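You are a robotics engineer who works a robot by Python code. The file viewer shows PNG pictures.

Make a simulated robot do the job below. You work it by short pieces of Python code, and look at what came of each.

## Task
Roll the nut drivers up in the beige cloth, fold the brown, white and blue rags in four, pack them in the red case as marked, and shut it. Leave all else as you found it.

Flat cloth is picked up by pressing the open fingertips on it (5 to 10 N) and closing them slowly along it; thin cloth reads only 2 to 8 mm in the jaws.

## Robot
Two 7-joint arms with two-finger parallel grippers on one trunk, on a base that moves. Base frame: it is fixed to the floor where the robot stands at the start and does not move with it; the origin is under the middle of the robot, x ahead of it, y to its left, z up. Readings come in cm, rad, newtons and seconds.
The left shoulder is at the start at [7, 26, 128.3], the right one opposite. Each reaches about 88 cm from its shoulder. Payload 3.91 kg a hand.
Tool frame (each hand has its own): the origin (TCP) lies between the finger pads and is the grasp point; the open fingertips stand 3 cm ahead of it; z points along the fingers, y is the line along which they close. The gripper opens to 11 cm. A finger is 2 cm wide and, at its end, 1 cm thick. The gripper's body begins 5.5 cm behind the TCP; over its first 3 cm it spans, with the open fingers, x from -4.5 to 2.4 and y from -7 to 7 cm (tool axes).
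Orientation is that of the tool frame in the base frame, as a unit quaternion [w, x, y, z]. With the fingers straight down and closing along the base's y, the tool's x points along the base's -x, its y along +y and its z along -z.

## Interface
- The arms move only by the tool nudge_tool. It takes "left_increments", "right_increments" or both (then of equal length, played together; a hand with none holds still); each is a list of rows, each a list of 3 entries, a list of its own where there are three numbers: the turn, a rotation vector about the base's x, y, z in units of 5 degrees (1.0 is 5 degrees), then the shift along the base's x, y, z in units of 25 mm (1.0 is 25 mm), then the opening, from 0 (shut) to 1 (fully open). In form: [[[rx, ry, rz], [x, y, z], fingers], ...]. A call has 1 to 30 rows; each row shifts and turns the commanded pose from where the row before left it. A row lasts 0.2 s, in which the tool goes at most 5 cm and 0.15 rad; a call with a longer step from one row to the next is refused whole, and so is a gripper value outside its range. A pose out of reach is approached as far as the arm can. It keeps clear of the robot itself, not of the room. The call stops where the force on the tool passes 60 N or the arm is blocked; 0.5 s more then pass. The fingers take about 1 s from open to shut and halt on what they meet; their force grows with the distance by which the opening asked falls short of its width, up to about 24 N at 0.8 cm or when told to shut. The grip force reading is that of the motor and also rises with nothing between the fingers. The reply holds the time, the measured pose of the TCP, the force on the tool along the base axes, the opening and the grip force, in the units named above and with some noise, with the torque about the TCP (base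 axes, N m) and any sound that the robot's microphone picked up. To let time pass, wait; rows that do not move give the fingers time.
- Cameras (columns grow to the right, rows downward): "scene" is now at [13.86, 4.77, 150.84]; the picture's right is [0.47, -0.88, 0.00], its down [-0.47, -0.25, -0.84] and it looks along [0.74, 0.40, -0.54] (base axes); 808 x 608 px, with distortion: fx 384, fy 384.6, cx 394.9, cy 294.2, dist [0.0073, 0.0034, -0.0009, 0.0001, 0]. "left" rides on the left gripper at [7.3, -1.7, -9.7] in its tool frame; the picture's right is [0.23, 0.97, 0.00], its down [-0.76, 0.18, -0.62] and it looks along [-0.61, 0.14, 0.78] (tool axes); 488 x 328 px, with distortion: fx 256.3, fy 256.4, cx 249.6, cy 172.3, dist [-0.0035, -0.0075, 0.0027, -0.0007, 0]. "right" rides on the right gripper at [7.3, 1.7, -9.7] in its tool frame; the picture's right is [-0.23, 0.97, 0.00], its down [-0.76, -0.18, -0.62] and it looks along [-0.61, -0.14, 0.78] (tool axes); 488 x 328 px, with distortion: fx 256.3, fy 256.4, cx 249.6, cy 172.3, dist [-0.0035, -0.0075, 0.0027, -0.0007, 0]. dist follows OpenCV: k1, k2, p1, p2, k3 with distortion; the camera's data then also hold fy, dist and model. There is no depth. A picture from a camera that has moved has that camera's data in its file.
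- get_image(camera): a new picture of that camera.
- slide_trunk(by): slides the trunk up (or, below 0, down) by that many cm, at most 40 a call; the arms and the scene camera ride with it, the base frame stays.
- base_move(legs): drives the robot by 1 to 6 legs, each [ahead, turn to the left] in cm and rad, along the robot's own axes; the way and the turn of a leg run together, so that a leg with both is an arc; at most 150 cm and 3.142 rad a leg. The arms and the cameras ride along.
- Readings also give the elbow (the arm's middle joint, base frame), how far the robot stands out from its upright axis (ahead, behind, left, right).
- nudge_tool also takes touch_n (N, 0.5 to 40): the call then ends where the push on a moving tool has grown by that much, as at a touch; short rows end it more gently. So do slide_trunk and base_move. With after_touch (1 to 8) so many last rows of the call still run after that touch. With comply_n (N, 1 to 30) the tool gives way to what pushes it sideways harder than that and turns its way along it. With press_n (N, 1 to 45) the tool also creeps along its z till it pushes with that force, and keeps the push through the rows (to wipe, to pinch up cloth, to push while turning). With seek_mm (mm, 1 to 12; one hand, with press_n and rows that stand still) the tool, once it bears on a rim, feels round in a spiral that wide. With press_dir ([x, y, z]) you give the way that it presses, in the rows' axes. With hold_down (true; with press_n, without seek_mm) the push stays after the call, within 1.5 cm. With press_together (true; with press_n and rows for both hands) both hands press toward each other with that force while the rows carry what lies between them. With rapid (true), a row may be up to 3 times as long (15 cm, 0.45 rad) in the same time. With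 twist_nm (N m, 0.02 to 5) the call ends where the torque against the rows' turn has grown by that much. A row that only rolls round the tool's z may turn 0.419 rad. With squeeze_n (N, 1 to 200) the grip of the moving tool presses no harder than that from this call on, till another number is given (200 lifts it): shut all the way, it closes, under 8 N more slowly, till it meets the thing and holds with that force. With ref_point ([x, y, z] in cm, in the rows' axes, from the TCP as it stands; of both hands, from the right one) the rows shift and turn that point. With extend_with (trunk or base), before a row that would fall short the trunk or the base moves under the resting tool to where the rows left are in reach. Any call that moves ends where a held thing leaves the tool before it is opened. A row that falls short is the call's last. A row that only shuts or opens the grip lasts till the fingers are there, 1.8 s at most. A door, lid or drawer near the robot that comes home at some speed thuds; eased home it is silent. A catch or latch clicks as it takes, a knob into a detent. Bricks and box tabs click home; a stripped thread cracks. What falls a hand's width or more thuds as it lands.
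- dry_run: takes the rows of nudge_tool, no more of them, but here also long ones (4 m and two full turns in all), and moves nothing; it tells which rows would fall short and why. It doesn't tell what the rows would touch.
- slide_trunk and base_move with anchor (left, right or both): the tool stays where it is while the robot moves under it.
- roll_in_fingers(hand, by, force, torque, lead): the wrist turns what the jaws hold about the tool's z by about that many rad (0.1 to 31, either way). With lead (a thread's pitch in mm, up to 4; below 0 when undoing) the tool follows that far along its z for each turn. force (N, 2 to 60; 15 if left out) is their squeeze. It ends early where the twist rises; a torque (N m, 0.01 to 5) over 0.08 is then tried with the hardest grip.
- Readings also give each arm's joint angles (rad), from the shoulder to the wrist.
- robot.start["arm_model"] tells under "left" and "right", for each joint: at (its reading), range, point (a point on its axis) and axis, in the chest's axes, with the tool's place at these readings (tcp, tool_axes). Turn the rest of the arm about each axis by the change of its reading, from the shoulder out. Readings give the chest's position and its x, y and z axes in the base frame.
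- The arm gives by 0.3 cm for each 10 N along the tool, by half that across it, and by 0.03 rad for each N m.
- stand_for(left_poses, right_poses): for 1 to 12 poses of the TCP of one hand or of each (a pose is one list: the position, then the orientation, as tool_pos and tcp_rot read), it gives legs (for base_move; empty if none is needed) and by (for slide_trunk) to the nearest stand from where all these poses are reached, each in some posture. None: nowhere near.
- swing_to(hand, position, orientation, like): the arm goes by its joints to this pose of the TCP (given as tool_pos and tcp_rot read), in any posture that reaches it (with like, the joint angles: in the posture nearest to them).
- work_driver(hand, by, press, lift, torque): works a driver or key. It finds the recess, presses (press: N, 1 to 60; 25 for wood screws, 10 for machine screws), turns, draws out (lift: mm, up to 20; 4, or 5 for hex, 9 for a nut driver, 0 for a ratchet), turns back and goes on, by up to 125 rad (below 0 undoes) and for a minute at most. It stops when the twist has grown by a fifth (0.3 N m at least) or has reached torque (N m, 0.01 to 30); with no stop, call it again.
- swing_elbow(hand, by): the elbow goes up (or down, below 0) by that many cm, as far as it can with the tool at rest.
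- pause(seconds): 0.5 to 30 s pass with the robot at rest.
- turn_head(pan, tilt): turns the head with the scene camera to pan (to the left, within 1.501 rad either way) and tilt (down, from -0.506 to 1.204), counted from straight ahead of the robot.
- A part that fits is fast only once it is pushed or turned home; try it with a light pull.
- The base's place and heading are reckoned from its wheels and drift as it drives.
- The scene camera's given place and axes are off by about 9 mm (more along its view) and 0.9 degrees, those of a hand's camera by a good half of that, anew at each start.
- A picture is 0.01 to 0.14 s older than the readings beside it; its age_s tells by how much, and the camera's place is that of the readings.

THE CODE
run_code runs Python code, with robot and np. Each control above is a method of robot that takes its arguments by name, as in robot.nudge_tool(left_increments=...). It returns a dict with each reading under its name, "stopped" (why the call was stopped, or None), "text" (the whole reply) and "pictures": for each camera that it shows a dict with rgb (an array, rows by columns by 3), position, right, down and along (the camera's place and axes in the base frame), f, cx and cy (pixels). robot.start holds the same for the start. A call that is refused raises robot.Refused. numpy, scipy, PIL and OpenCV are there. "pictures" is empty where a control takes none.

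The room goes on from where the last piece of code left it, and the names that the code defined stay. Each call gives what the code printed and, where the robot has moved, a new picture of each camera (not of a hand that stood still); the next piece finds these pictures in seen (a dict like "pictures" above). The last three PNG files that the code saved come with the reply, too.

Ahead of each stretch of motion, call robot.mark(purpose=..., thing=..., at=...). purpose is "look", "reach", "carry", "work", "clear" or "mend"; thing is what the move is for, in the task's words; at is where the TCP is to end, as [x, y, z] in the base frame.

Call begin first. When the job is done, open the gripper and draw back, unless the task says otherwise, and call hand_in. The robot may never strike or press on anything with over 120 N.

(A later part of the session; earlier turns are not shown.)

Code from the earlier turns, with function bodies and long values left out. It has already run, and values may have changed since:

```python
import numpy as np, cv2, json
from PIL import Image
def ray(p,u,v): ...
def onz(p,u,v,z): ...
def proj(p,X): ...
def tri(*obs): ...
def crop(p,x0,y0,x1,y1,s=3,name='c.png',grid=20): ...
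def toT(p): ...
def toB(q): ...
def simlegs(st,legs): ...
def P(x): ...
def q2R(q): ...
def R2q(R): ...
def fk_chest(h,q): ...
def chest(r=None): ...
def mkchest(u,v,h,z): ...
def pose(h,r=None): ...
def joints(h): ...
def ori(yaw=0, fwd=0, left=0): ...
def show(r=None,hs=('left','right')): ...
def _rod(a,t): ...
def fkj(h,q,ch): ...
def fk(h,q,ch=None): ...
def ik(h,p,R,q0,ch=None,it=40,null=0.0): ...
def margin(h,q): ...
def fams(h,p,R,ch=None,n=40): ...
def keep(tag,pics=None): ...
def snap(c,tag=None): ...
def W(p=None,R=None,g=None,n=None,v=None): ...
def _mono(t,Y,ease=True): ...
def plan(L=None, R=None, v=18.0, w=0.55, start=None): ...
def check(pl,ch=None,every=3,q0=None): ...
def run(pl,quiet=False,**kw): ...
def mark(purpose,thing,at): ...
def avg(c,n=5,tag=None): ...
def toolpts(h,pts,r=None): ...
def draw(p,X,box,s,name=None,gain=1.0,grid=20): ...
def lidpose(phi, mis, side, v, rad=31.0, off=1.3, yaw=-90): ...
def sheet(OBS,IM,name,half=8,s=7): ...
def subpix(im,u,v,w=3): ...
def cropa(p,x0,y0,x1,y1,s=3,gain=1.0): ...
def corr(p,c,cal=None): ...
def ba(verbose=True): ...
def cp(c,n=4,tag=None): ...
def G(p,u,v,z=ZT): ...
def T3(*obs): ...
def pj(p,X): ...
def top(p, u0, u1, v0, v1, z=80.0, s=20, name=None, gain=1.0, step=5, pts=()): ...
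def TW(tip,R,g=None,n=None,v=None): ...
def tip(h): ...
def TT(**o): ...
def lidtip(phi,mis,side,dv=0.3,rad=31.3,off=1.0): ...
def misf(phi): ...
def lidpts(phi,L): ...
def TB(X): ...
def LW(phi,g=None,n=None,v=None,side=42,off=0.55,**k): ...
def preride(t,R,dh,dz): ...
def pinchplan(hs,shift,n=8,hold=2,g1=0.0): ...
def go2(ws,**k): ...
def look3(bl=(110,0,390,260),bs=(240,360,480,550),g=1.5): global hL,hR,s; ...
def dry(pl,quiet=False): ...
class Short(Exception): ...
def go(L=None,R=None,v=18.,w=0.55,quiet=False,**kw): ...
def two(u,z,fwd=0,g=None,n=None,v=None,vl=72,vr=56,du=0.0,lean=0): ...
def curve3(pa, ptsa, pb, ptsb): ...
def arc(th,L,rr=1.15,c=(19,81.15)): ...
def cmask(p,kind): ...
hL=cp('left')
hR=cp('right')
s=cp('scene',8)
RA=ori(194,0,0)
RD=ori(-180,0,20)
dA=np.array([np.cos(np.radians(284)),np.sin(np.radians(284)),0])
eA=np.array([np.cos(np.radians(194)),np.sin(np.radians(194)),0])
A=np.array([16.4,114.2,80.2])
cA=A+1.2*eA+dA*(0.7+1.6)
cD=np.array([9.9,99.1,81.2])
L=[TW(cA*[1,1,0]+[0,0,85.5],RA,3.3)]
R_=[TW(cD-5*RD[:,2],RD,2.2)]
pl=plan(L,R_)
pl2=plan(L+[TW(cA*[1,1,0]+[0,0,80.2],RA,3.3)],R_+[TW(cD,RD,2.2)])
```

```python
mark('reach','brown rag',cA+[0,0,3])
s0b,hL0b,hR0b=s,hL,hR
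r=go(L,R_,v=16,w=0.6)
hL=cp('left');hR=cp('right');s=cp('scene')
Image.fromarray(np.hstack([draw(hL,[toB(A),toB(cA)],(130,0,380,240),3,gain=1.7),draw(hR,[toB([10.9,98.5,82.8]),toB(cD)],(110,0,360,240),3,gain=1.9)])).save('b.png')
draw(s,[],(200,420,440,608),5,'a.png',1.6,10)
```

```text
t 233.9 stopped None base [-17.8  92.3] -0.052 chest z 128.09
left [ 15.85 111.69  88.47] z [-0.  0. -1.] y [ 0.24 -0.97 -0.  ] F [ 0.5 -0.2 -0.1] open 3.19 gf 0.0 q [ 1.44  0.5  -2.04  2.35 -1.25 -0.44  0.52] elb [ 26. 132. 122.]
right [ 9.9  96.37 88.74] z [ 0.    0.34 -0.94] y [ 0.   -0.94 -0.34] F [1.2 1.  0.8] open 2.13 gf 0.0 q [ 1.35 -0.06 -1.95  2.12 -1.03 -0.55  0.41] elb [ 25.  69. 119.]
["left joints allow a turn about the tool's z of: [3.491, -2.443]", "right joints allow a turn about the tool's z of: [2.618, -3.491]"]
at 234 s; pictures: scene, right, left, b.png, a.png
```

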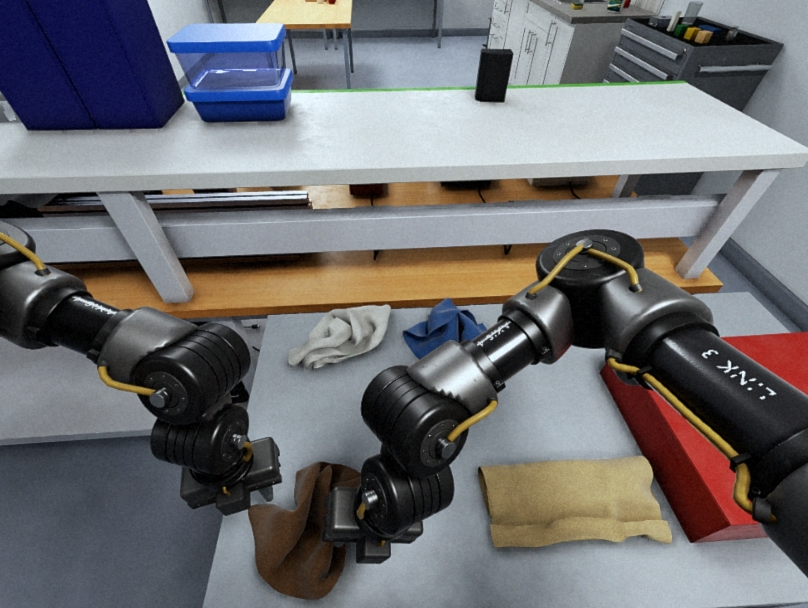

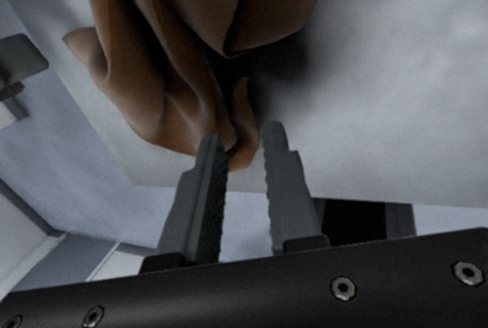

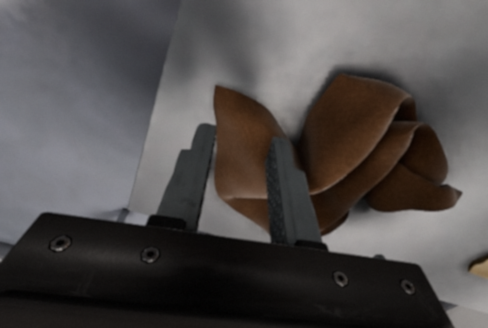

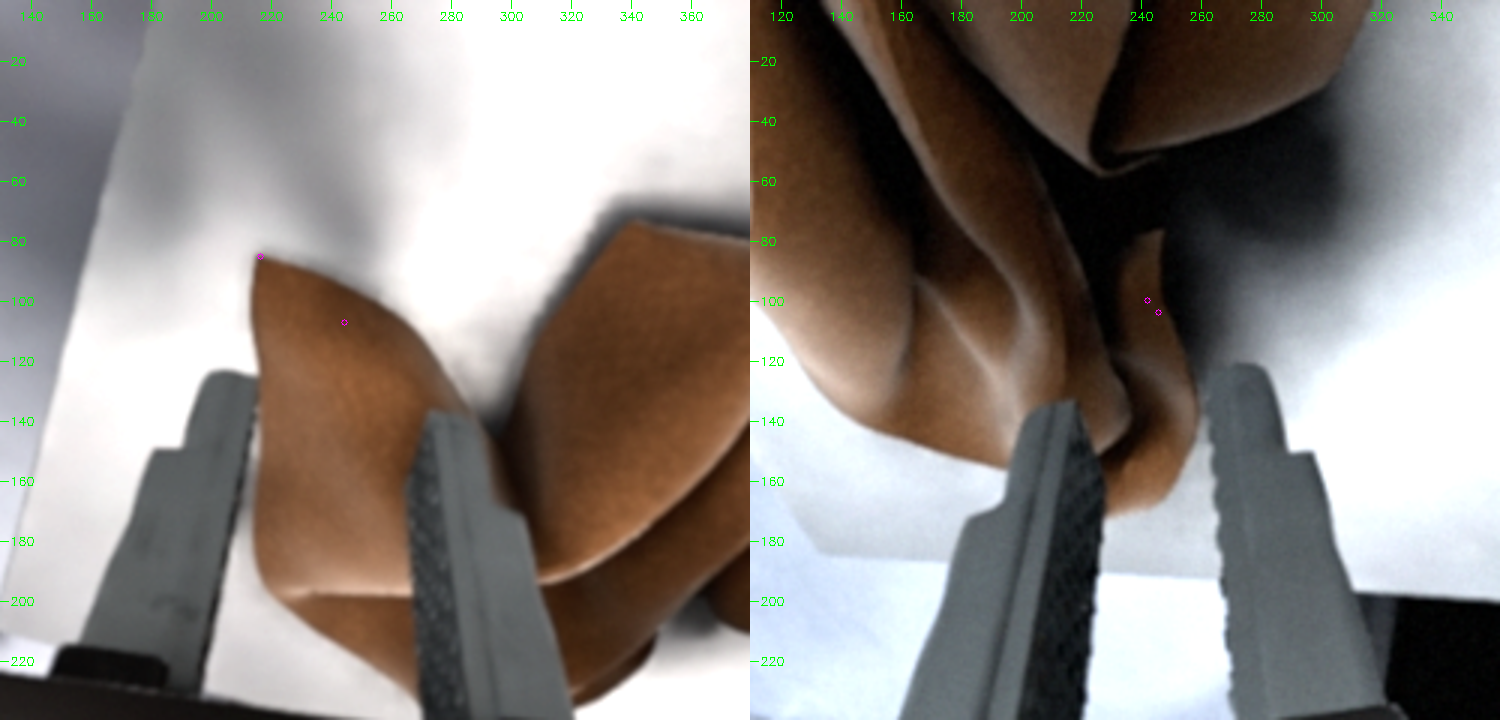

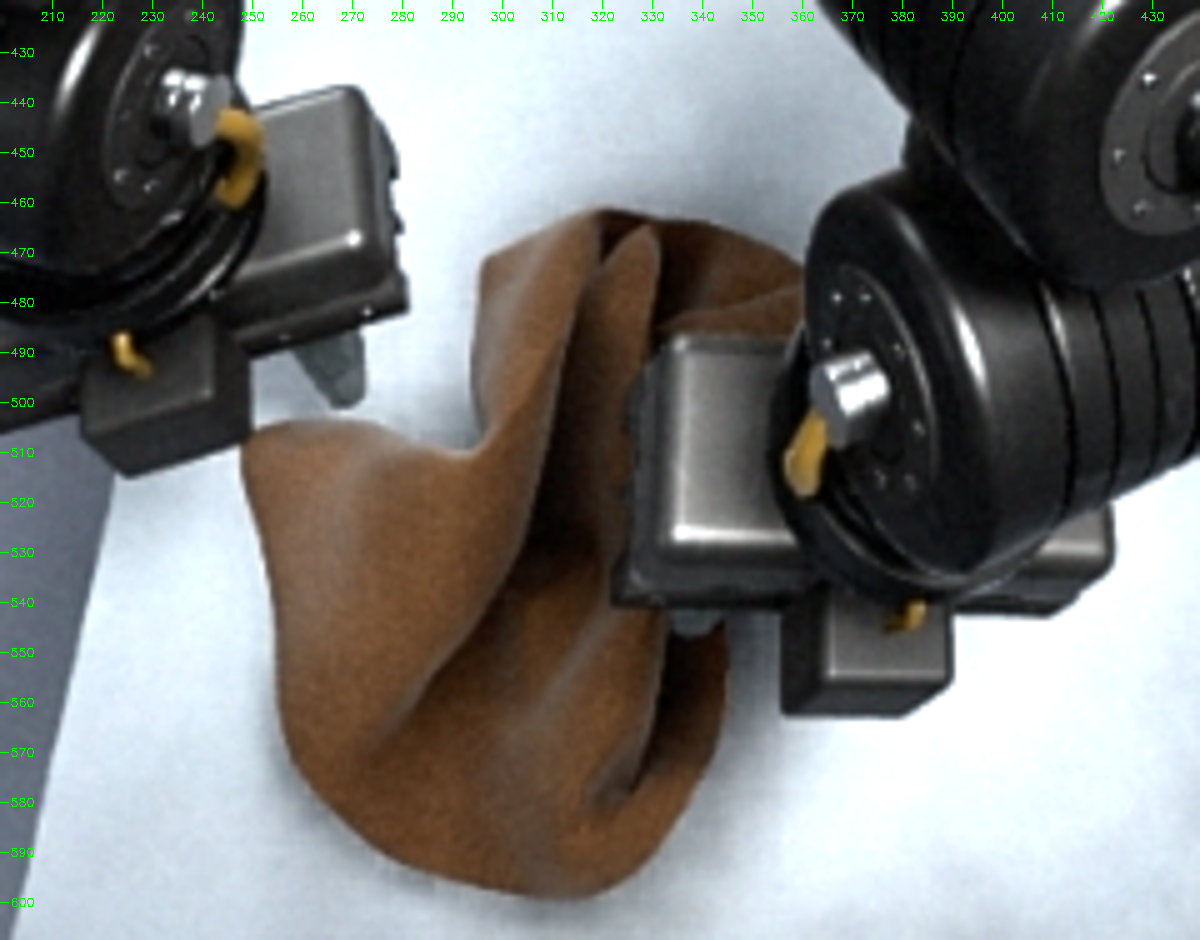

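```python
print(T3((hR,247,76),(s0b,344.5,532)))
print(T3((hL,216,85),(s0b,247.5,506.5)))
print(curve3(s0b,[(344.5,540),(345,550),(344.5,560),(341,572),(335,582)],hR,[(247,76),(248,100),(254,120),(258,140),(255,155),(247,167),(230,171)]))
print(curve3(s0b,[(333,520),(333,535),(332,550),(330,562),(326,575)],hR,[(160,-10),(185,25),(205,55),(218,85),(228,115),(236,140),(228,149)]))
draw(hR,[],(170,20,300,180),7,'a.png',3.5,10)
```

```text
(array([11.76, 98.54, 81.23]), [0.02, 0.02])
(array([ 16.36, 114.25,  80.14]), [0.02, 0.02])
[([10.5, 98.4, 82.1], 0.01), ([8.5, 97.9, 86.4], 0.0), ([8.1, 98.3, 82.4], 0.0), ([6.7, 98.7, 82.2], 0.0), ([6.1, 99.9, 79.0], 0.0)]
[([13.2, 100.2, 82.4], 0.01), ([11.2, 100.1, 82.2], 0.01), ([9.4, 100.2, 82.1], 0.01), ([8.1, 100.4, 81.6], 0.01), ([6.7, 101.0, 80.7], 0.0)]
at 234 s; pictures: a.png
```

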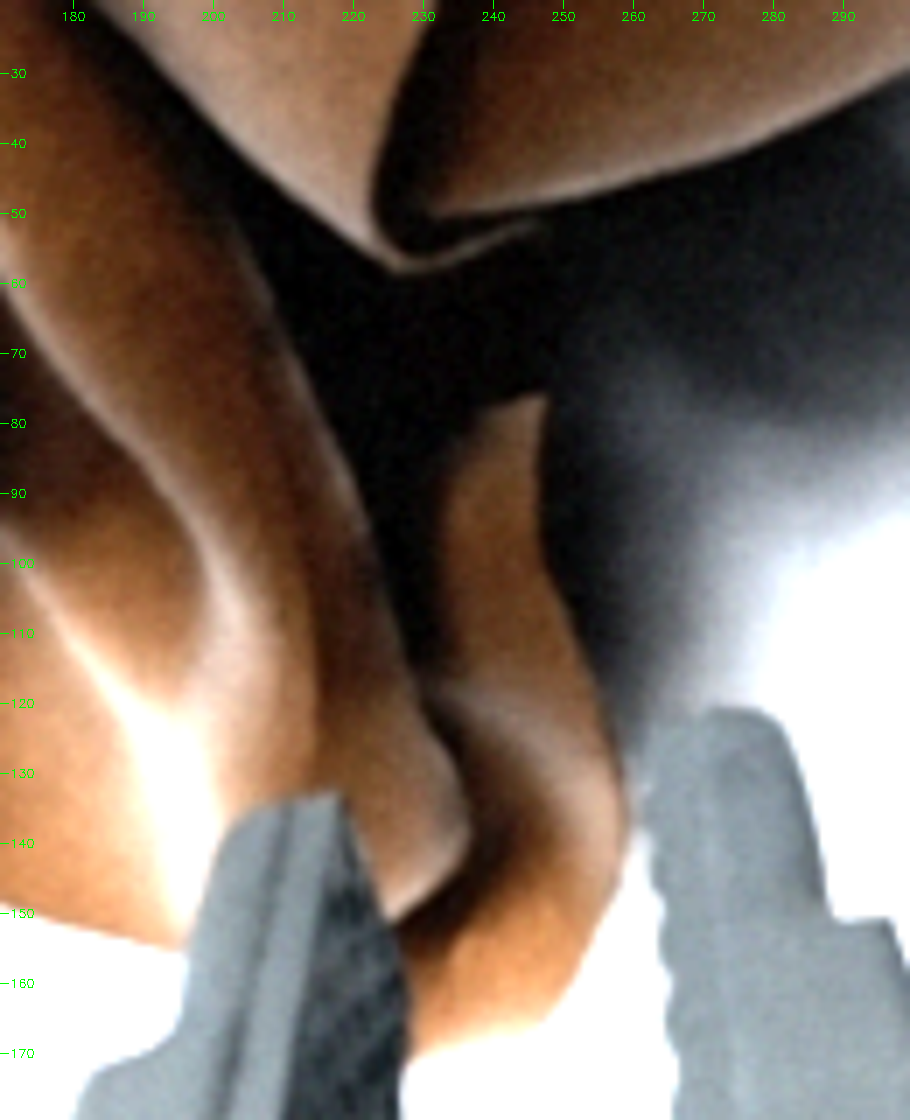

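```python
def gam(p,g=0.5,k=1.0):
    q=dict(p);q['rgb']=np.clip(255*k*(p['rgb'].astype(float)/255)**g,0,255);return q
hR=cp('right',12)
X=[toB([11.76,98.54,81.23]),toB([10.9,98.5,82.8])]
a=draw(gam(hR,0.4,1.3),X,(190,30,290,150),7,gain=1,grid=10)
b=draw(gam(hR0b,0.55,1.3),X,(330,150,420,220),10,gain=1,grid=10)
Image.fromarray(a).save('a.png');Image.fromarray(b).save('b.png')
```

```text
at 234 s; pictures: a.png, b.png
```

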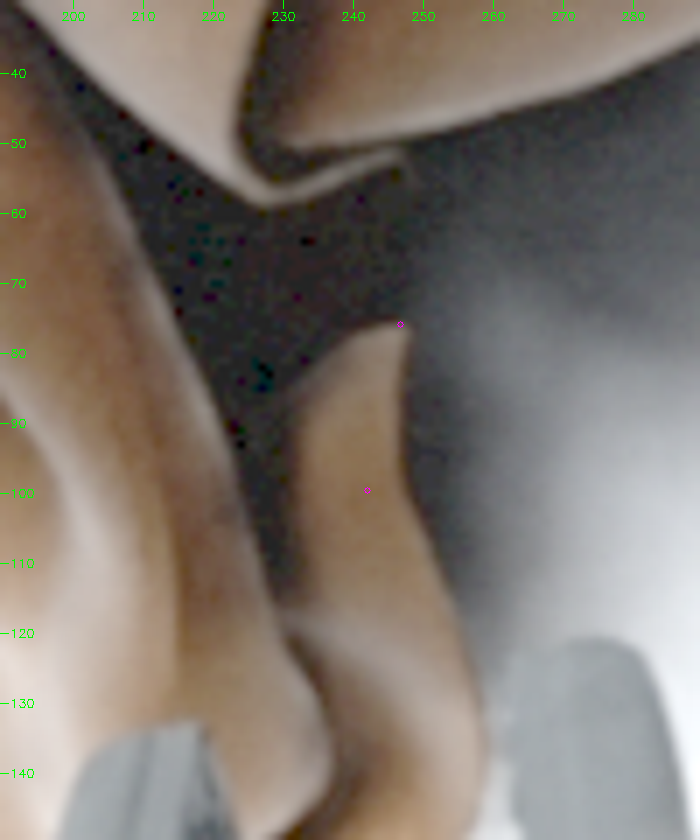

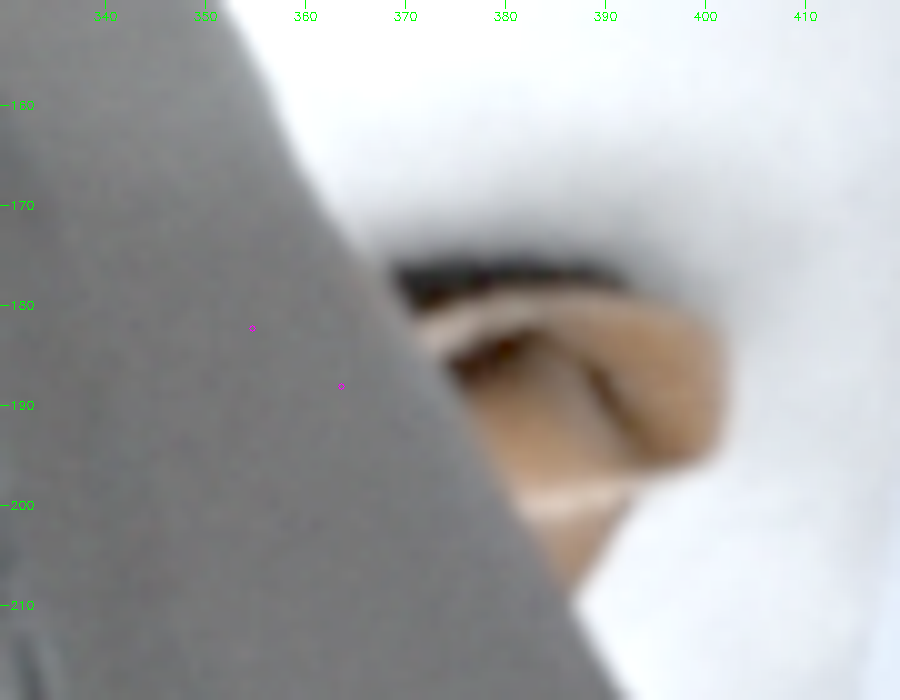

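```python
print(T3((hR,233,85),(s0b,334.5,536)))
pa=[(247.6,510),(248,516),(250.5,524),(253,535),(254.5,545),(255,560)]
print(curve3(s0b,pa,hL,[(216,85),(213.5,100),(216.5,122),(216,150),(214.5,175),(215,188),(220,198),(240,212),(268,232)]))
print(curve3(s0b,pa,hL0b,[(171,37),(150,39),(133,46),(115,52),(97,56),(88,63),(84,80),(82,120)]))
a=draw(gam(hL,0.7,1.3),[],(190,60,310,220),6,gain=1,grid=10)
b=draw(gam(hL0b,0.7,1.3),[],(70,20,190,140),8,gain=1,grid=10)
Image.fromarray(np.hstack([a,b])).save('a.png')
```

```text
(array([11.28, 99.91, 81.02]), [0.16, 0.16])
[([15.8, 114.1, 80.3], 0.0), ([14.3, 113.1, 82.6], 0.0), ([13.6, 113.0, 81.0], 0.0), ([12.4, 112.6, 80.0], 0.0), ([11.0, 112.1, 80.1], 0.0), ([8.8, 111.1, 81.8], 0.01)]
[([15.8, 114.1, 80.3], 0.01), ([14.9, 113.8, 80.3], 0.01), ([14.0, 113.4, 79.6], 0.0), ([12.4, 112.6, 79.9], 0.0), ([11.0, 112.0, 80.2], 0.01), ([8.3, 110.3, 84.4], 0.0)]
at 234 s; pictures: a.png
```

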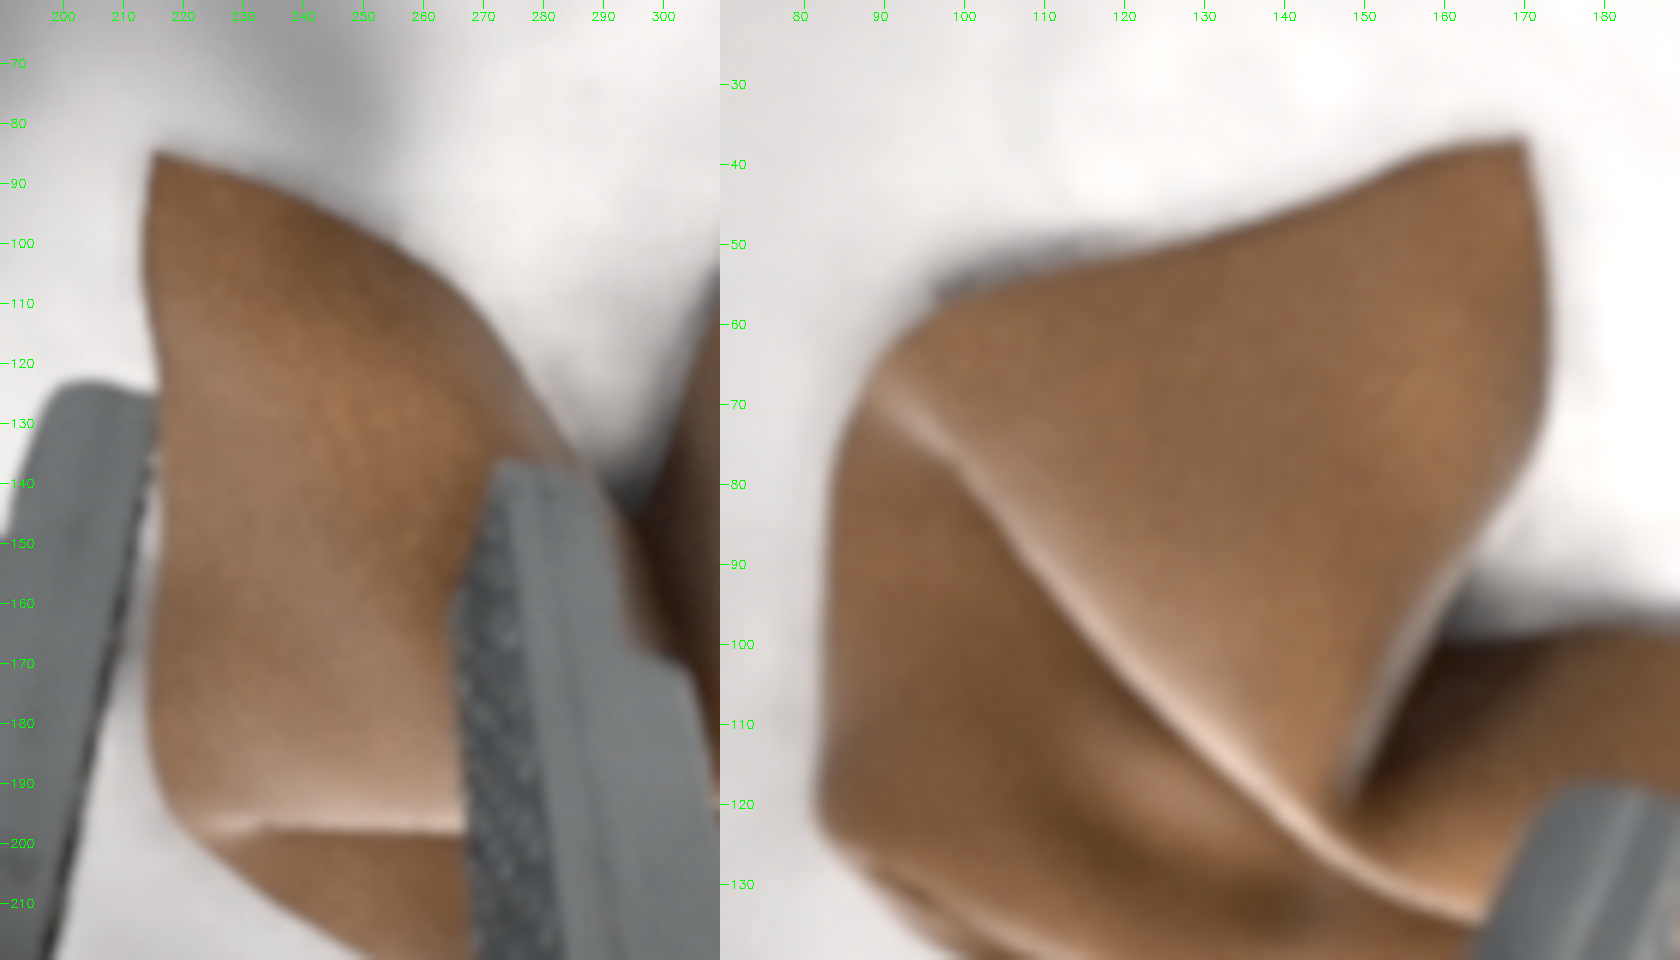

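```python
A=np.array([16.36,114.25,80.2]);cA=A+1.35*eA+dA*(0.6+1.6)
RD=ori(-180,0,40)
mark('reach','brown rag',np.r_[cA[:2],83.4])
L=[TW(np.r_[cA[:2],82.2],RA,3.2),TW(np.r_[cA[:2],81.2],RA,3.2,n=2),TW(np.r_[cA[:2],80.45],RA,3.2,n=3)]
R_=[TW([10.65,97.2,82.4],RD,2.0),TW([10.65,98.2,81.33],RD,2.0,n=2),TW([10.65,100.2,81.3],RD,2.0,n=3)]
r=go(L,R_,v=10,w=0.5)
hL=cp('left');hR=cp('right');s=cp('scene')
Image.fromarray(np.hstack([draw(gam(hL,0.7,1.3),[],(160,40,340,220),4),draw(gam(hR,0.5,1.4),[],(150,40,330,220),4)])).save('b.png')
```

```text
t 236.2 stopped None base [-17.8  92.3] -0.052 chest z 127.92
left [ 15.54 111.69  83.52] z [ 0.01 -0.   -1.  ] y [ 0.24 -0.97  0.  ] F [ 0.7 -0.2  0. ] open 3.19 gf 0.0 q [ 1.33  0.5  -2.08  2.23 -1.18 -0.55  0.4 ] elb [ 25. 132. 118.]
right [10.65 98.18 83.66] z [-0.    0.64 -0.77] y [-0.   -0.77 -0.64] F [ 1.7 -1.6  4.8] open 2.13 gf 0.1 q [ 1.02  0.24 -1.9   2.   -0.52 -0.6  -0.37] elb [ 19.  58. 107.]
["left joints allow a turn about the tool's z of: [3.316, -2.618]", "right joints allow a turn about the tool's z of: [3.665, -2.793]"]
at 236 s; pictures: scene, right, left, b.png
```

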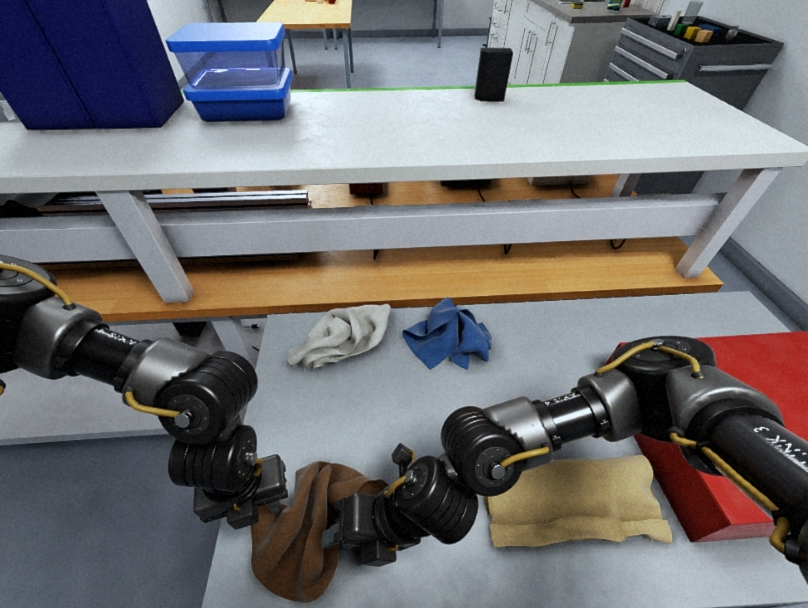

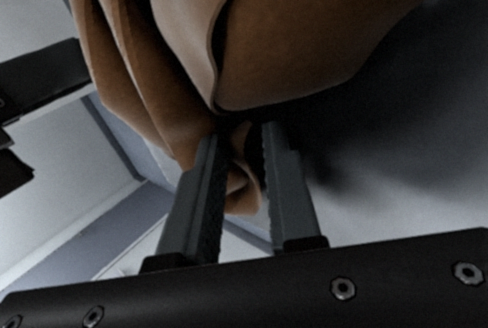

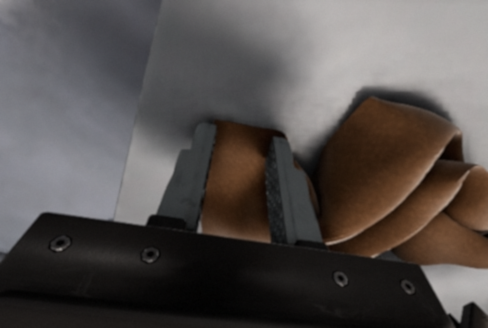

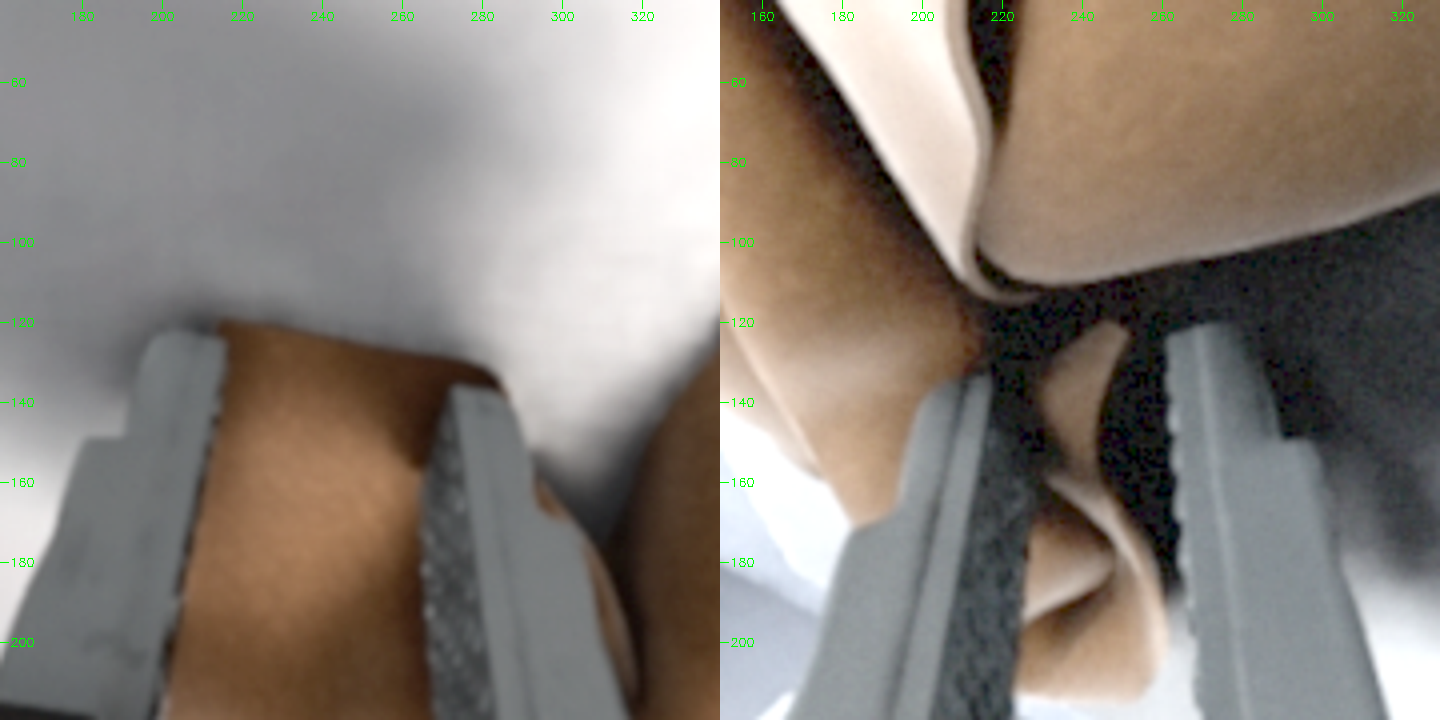

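```python
def ray(p,u,v):
    a=G(p,u,v,80.);b=G(p,u,v,85.);return a,(b-a)/5
def intool(h,X):
    p,R=pose(h);return (R.T@(np.array(X)-p)).round(2)
for px in [(250,122),(245,140),(244,157),(231,138),(258,190),(247,180)]:
    a,d=ray(hR,*px);print(px,[( (a+d*z).round(1).tolist(),intool('right',a+d*z).tolist()) for z in (0.6,1.2,1.8)])
print([intool('right',x) for x in [(11.76,98.54,81.23)]])
print(pj(hR,[pose('right')[0]+pose('right')[1]@np.array([x,y,3]) for x in (1,-1) for y in (-1.06,1.06)]).round(0))
```

```text
Traceback (most recent call last):
  File "code28", line 5, in G
    def G(p,u,v,z=ZT): return toT(onz(p,u,v,z)).round(2)
                                  ~~~^^^^^^^^^
  File "code2", line 8, in onz
    o,d=ray(p,u,v); return o+d*(z-o[2])/d[2]
        ~~~^^^^^^^
  File "code100", line 2, in ray
    a=G(p,u,v,80.);b=G(p,u,v,85.);return a,(b-a)/5
  File "code28", line 5, in G
    def G(p,u,v,z=ZT): return toT(onz(p,u,v,z)).round(2)
                                  ~~~^^^^^^^^^
RecursionError: maximum recursion depth exceeded
at 236 s; pictures: none, as the robot has not moved
```

```python
import linecache
rayT=None
src=''.join(linecache.getlines('code2'));i=src.index('def ray(');j=src.index('def onz(');exec(src[i:j])
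def rayT(p,u,v):
    a=G(p,u,v,80.);b=G(p,u,v,85.);return a,(b-a)/5
for px in [(250,122),(245,140),(244,157),(231,138),(258,190),(247,180)]:
    a,d=rayT(hR,*px);print(px,[( (a+d*z).round(1).tolist(),intool('right',a+d*z).tolist()) for z in (0.6,1.2,1.8)])
print([intool('right',x) for x in [(11.76,98.54,81.23)]])
print(pj(hR,[pose('right')[0]+pose('right')[1]@np.array([x,y,3]) for x in (1,-1) for y in (-1.06,1.06)]).round(0))
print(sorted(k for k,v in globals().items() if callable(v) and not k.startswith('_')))
```

```text
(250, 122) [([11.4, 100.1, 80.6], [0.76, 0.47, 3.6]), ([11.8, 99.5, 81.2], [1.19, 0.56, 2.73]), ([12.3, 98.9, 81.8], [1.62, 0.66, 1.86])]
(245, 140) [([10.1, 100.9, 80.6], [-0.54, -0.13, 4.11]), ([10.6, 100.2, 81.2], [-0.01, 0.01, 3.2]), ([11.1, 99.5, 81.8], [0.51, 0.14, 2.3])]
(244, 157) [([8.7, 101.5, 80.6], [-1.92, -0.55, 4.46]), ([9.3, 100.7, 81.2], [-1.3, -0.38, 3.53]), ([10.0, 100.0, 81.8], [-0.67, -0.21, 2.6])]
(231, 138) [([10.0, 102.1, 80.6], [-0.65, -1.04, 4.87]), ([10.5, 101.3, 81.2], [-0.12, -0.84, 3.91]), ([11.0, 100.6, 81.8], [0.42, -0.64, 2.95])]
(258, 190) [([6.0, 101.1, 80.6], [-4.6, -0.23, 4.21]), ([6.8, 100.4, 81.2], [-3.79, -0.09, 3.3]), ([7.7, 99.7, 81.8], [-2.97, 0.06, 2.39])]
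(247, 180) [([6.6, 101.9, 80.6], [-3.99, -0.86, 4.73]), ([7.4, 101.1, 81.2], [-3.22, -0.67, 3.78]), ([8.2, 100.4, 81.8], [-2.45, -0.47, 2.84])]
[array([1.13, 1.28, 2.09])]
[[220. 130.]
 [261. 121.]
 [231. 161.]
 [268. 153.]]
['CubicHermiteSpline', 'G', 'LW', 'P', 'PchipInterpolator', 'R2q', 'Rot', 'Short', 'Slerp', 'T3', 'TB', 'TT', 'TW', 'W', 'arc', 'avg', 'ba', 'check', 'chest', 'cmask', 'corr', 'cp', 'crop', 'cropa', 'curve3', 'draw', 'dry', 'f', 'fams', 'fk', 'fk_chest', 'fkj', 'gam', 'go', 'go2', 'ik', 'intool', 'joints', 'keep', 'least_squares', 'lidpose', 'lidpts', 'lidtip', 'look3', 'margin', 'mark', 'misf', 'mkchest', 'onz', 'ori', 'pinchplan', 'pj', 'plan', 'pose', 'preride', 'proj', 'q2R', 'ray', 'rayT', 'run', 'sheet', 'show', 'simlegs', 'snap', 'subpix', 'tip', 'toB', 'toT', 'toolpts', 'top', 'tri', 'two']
at 236 s; pictures: none, as the robot has not moved
```

```python
r=run(pinchplan(['left','right'],{'left':dA*1.3,'right':[0,1.25,-0.62]},n=7,hold=2),press_n=6)
hL=cp('left');hR=cp('right');s=cp('scene')
Image.fromarray(np.hstack([draw(gam(hL,0.7,1.3),[],(160,40,340,220),4),draw(gam(hR,0.5,1.4),[],(150,40,330,220),4)])).save('b.png')
```

```text
t 238.6 stopped None base [-17.8  92.3] -0.052 chest z 127.93
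left [ 15.82 110.53  83.17] z [ 0.01 -0.   -1.  ] y [ 0.24 -0.97  0.  ] F [0.4 0.8 8.5] open 0.0 gf 18.7 q [ 1.32  0.47 -2.07  2.2  -1.19 -0.54  0.41] elb [ 25. 131. 118.]
right [10.6  99.43 83.04] z [-0.    0.64 -0.76] y [-0.   -0.76 -0.64] F [2.  0.  4.5] open 0.22 gf 18.5 q [ 1.    0.21 -1.9   1.96 -0.51 -0.6  -0.39] elb [ 19.  59. 107.]
["left joints allow a turn about the tool's z of: [3.316, -2.618]", "right joints allow a turn about the tool's z of: [3.665, -2.793]"]
at 239 s; pictures: scene, right, left, b.png
```

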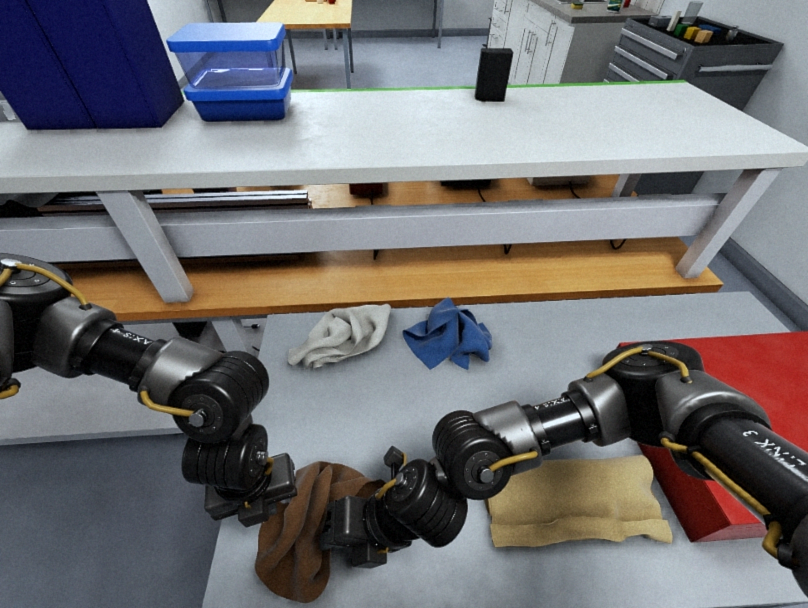

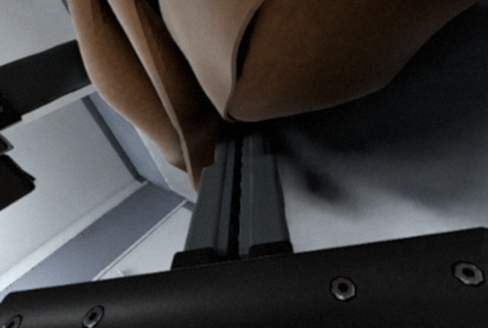

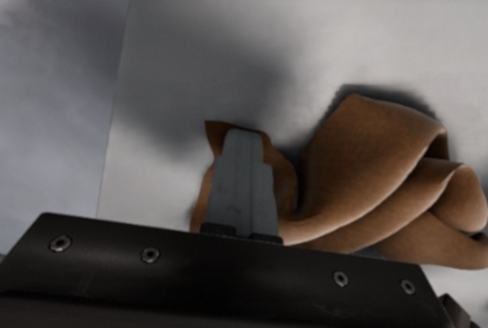

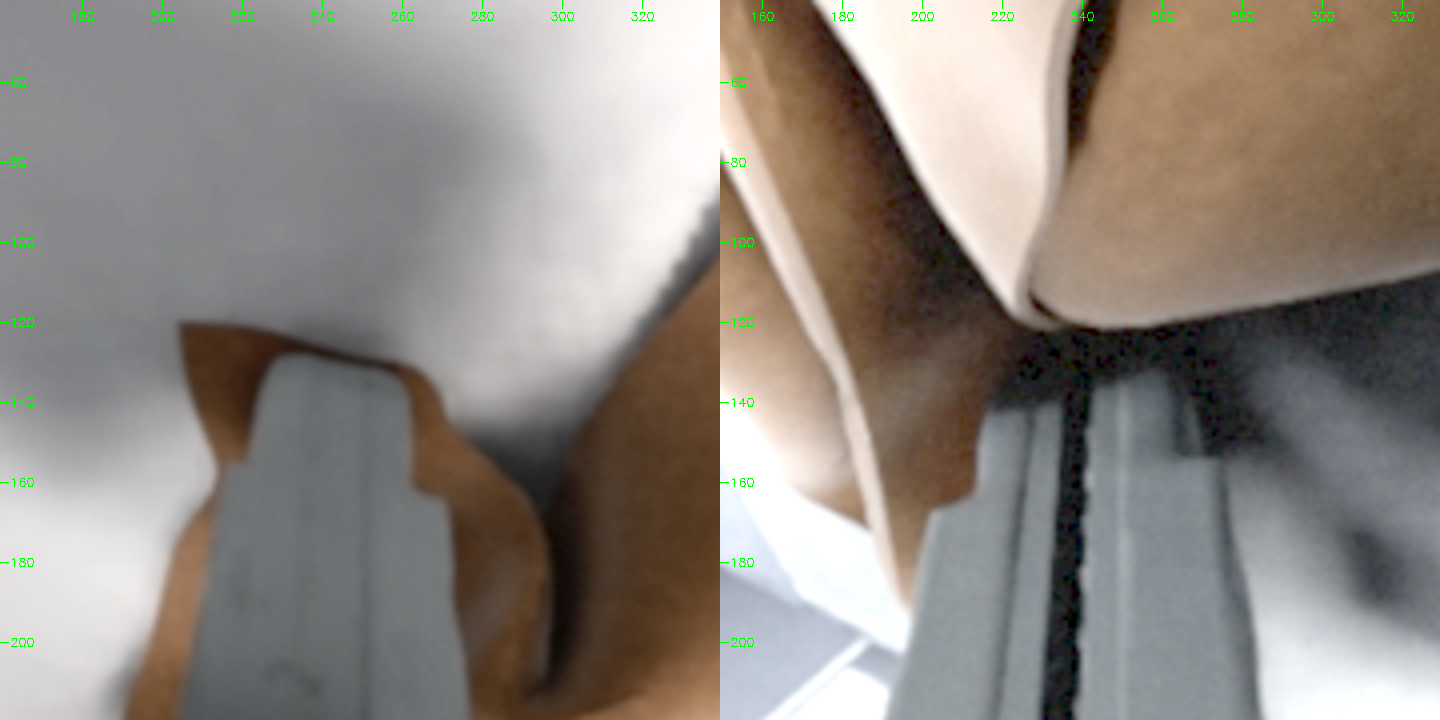

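```python
A=G(hL,204,120,80.2);print(A,G(hL,213,156,80.2),G(hL,260,131,80.2),G(hL,292,162,81))
g=4.8;cA=A+1.3*eA+dA*(0.55+g/2)
mark('mend','brown rag',np.r_[cA[:2],83.4])
t0=tip('left')
L=[TW(t0+[0,0,1.2],RA,0.5,n=1),TW(np.r_[cA[:2],82.8],RA,g,n=3),TW(np.r_[cA[:2],80.45],RA,g,n=3)]
r=go(L,None,v=10)
hL=cp('left');a=draw(gam(hL,0.7,1.3),[],(160,40,340,220),4)
r=run(pinchplan(['left'],{'left':dA*1.0},n=9,hold=2),press_n=7)
hL=cp('left');Image.fromarray(np.hstack([a,draw(gam(hL,0.7,1.3),[],(160,40,340,220),4)])).save('b.png')
```

```text
[ 16.3  113.12  80.2 ] [ 14.27 111.78  80.2 ] [ 17.08 110.02  80.2 ] [ 16.49 107.61  81.  ]
t 240.3 stopped None base [-17.8  92.3] -0.052 chest z 127.94
left [ 15.78 109.88  83.34] z [-0.01 -0.   -1.  ] y [ 0.25 -0.97 -0.  ] F [ 1.2 -0.1  2.9] open 4.77 gf 0.2 q [ 1.32  0.46 -2.05  2.2  -1.2  -0.52  0.43] elb [ 25. 130. 118.]
["left joints allow a turn about the tool's z of: [3.491, -2.443]"]
t 243.2 stopped None base [-17.8  92.3] -0.052 chest z 127.93
left [ 16.02 108.96  83.28] z [-0.01  0.   -1.  ] y [ 0.25 -0.97 -0.01] F [-0.4  0.9  7.5] open 0.0 gf 16.2 q [ 1.32  0.42 -2.04  2.18 -1.21 -0.5   0.44] elb [ 25. 129. 118.]
["left joints allow a turn about the tool's z of: [3.491, -2.443]"]
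at 243 s; pictures: scene, left, b.png
```

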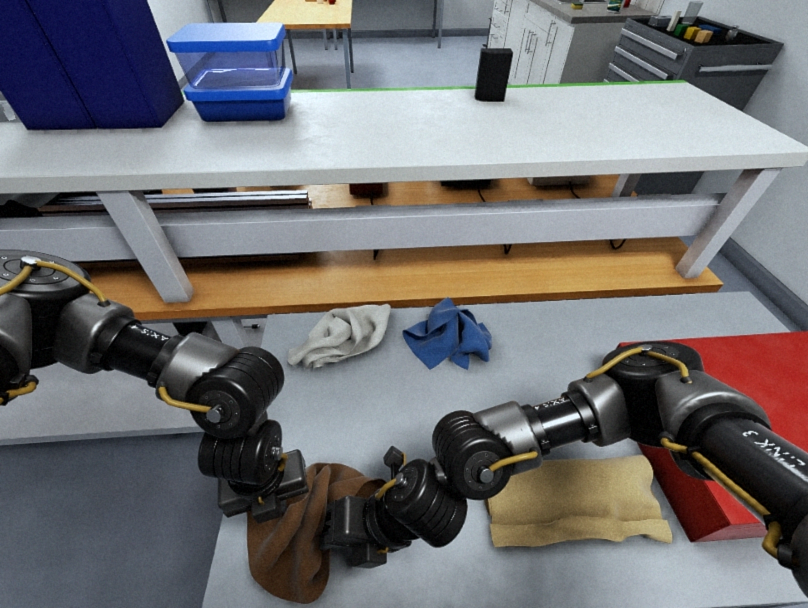

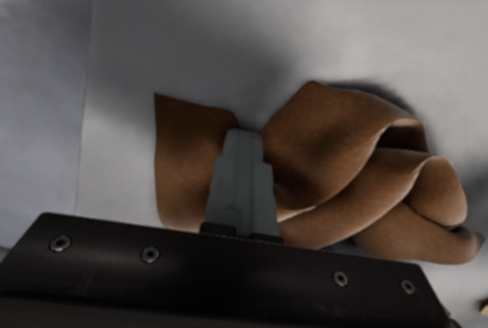

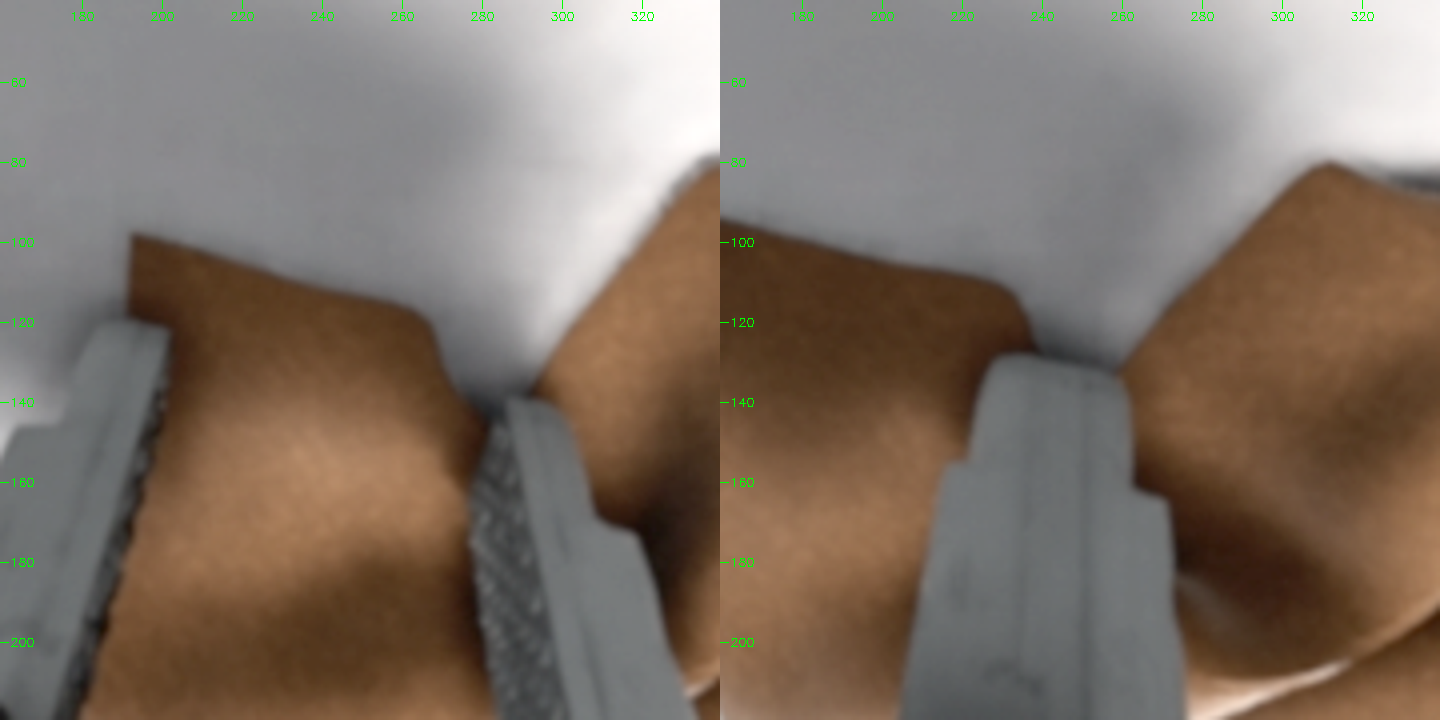

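```python
hL=cp('left',8);s=cp('scene',6)
draw(gam(hL,0.7,1.5),[],(130,60,400,250),5,'a.png',grid=10)
draw(s,[],(220,440,400,608),6,'b.png',1.8,10)
print(G(hL,154,93,80.2),G(hL,156,150,80.2),G(hL,157,200,80.2),G(hL,232,111,80.2))
```

```text
[ 16.59 114.47  80.2 ] [ 13.08 113.46  80.2 ] [  8.86 112.3   80.2 ] [ 17.55 110.41  80.2 ]
at 243 s; pictures: a.png, b.png
```

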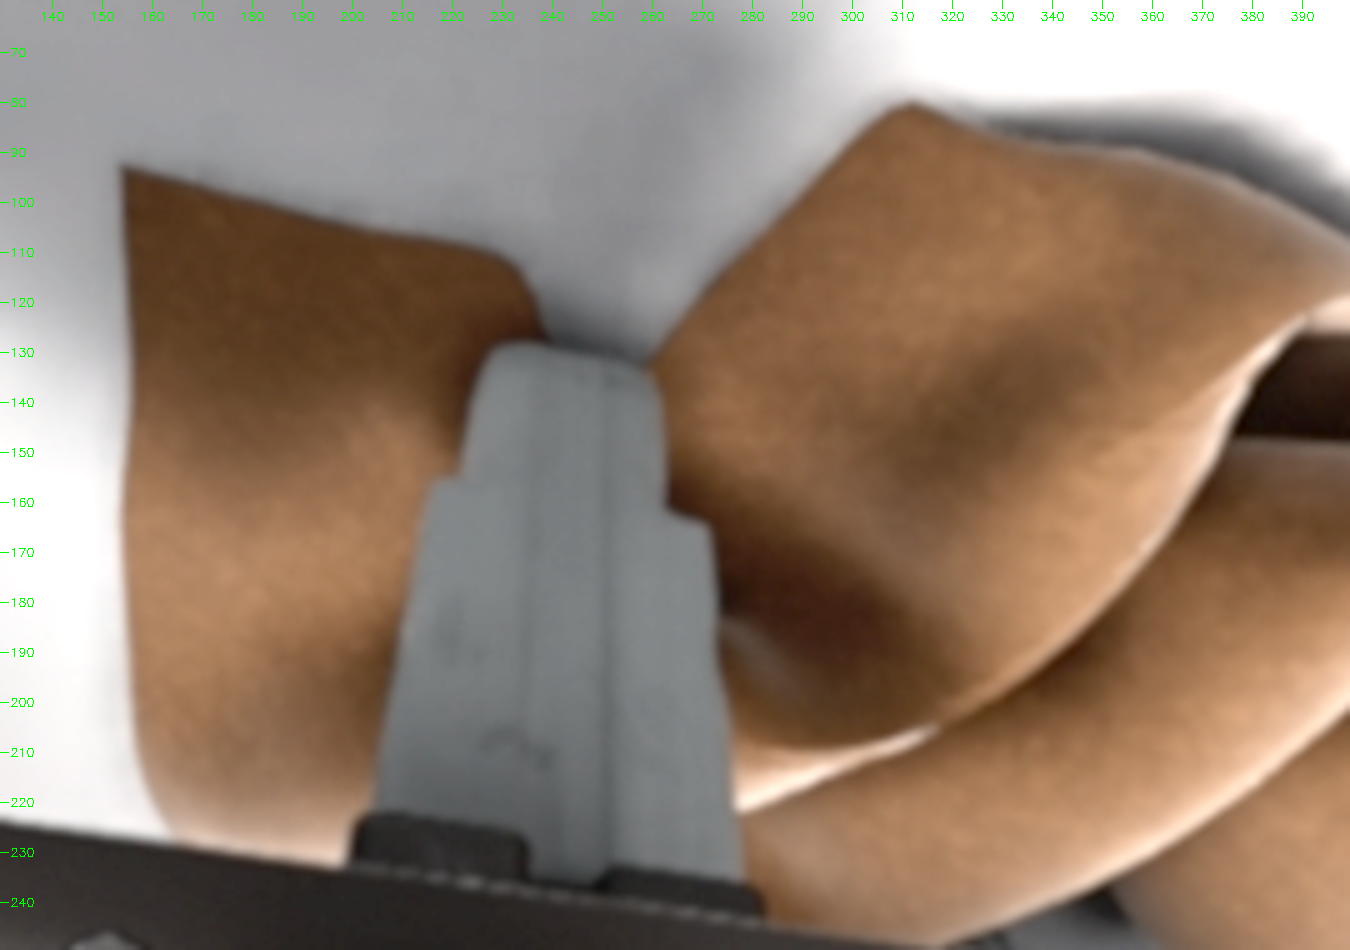

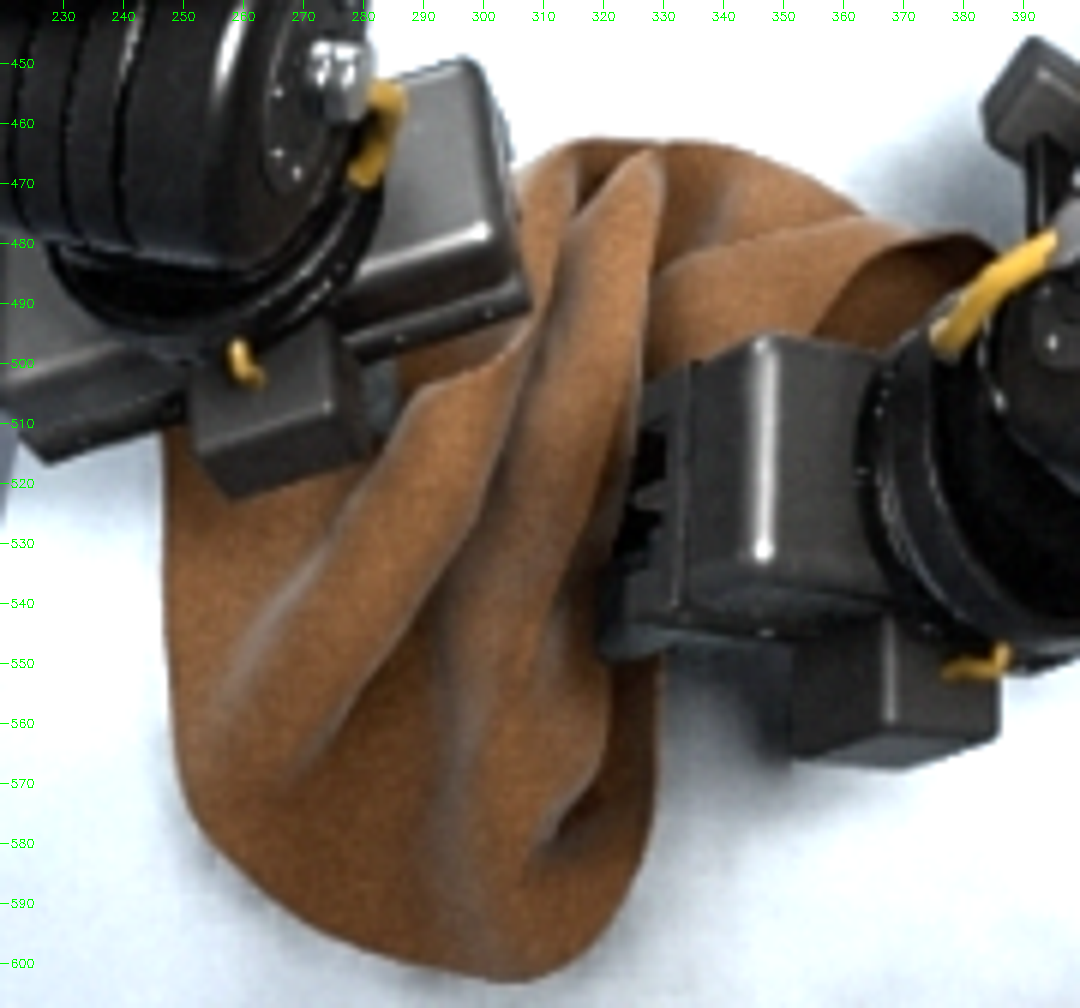

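```python
draw(gam(hL,0.7,1.5),[],(40,0,200,230),4,'a.png',grid=10)
im=hL['rgb'].astype(float).mean(2)
for y in (20,60,100,140,180):
    row=cv2.GaussianBlur(im,(0,0),1.2)[y-4:y+5].mean(0);x=60+np.argmax(np.diff(row)[60:120])+0.5;print(y,x,G(hL,x,y,80.0))
print(tip('left'))
```

```text
20 90.5 [ 18.56 117.94  80.  ]
60 89.5 [ 16.7  117.78  80.  ]
100 85.5 [ 14.38 117.74  80.  ]
140 81.5 [ 11.55 117.69  80.  ]
180 78.5 [  8.03 117.57  80.  ]
[ 15.99636228 108.97672295  80.28011994]
at 243 s; pictures: a.png
```

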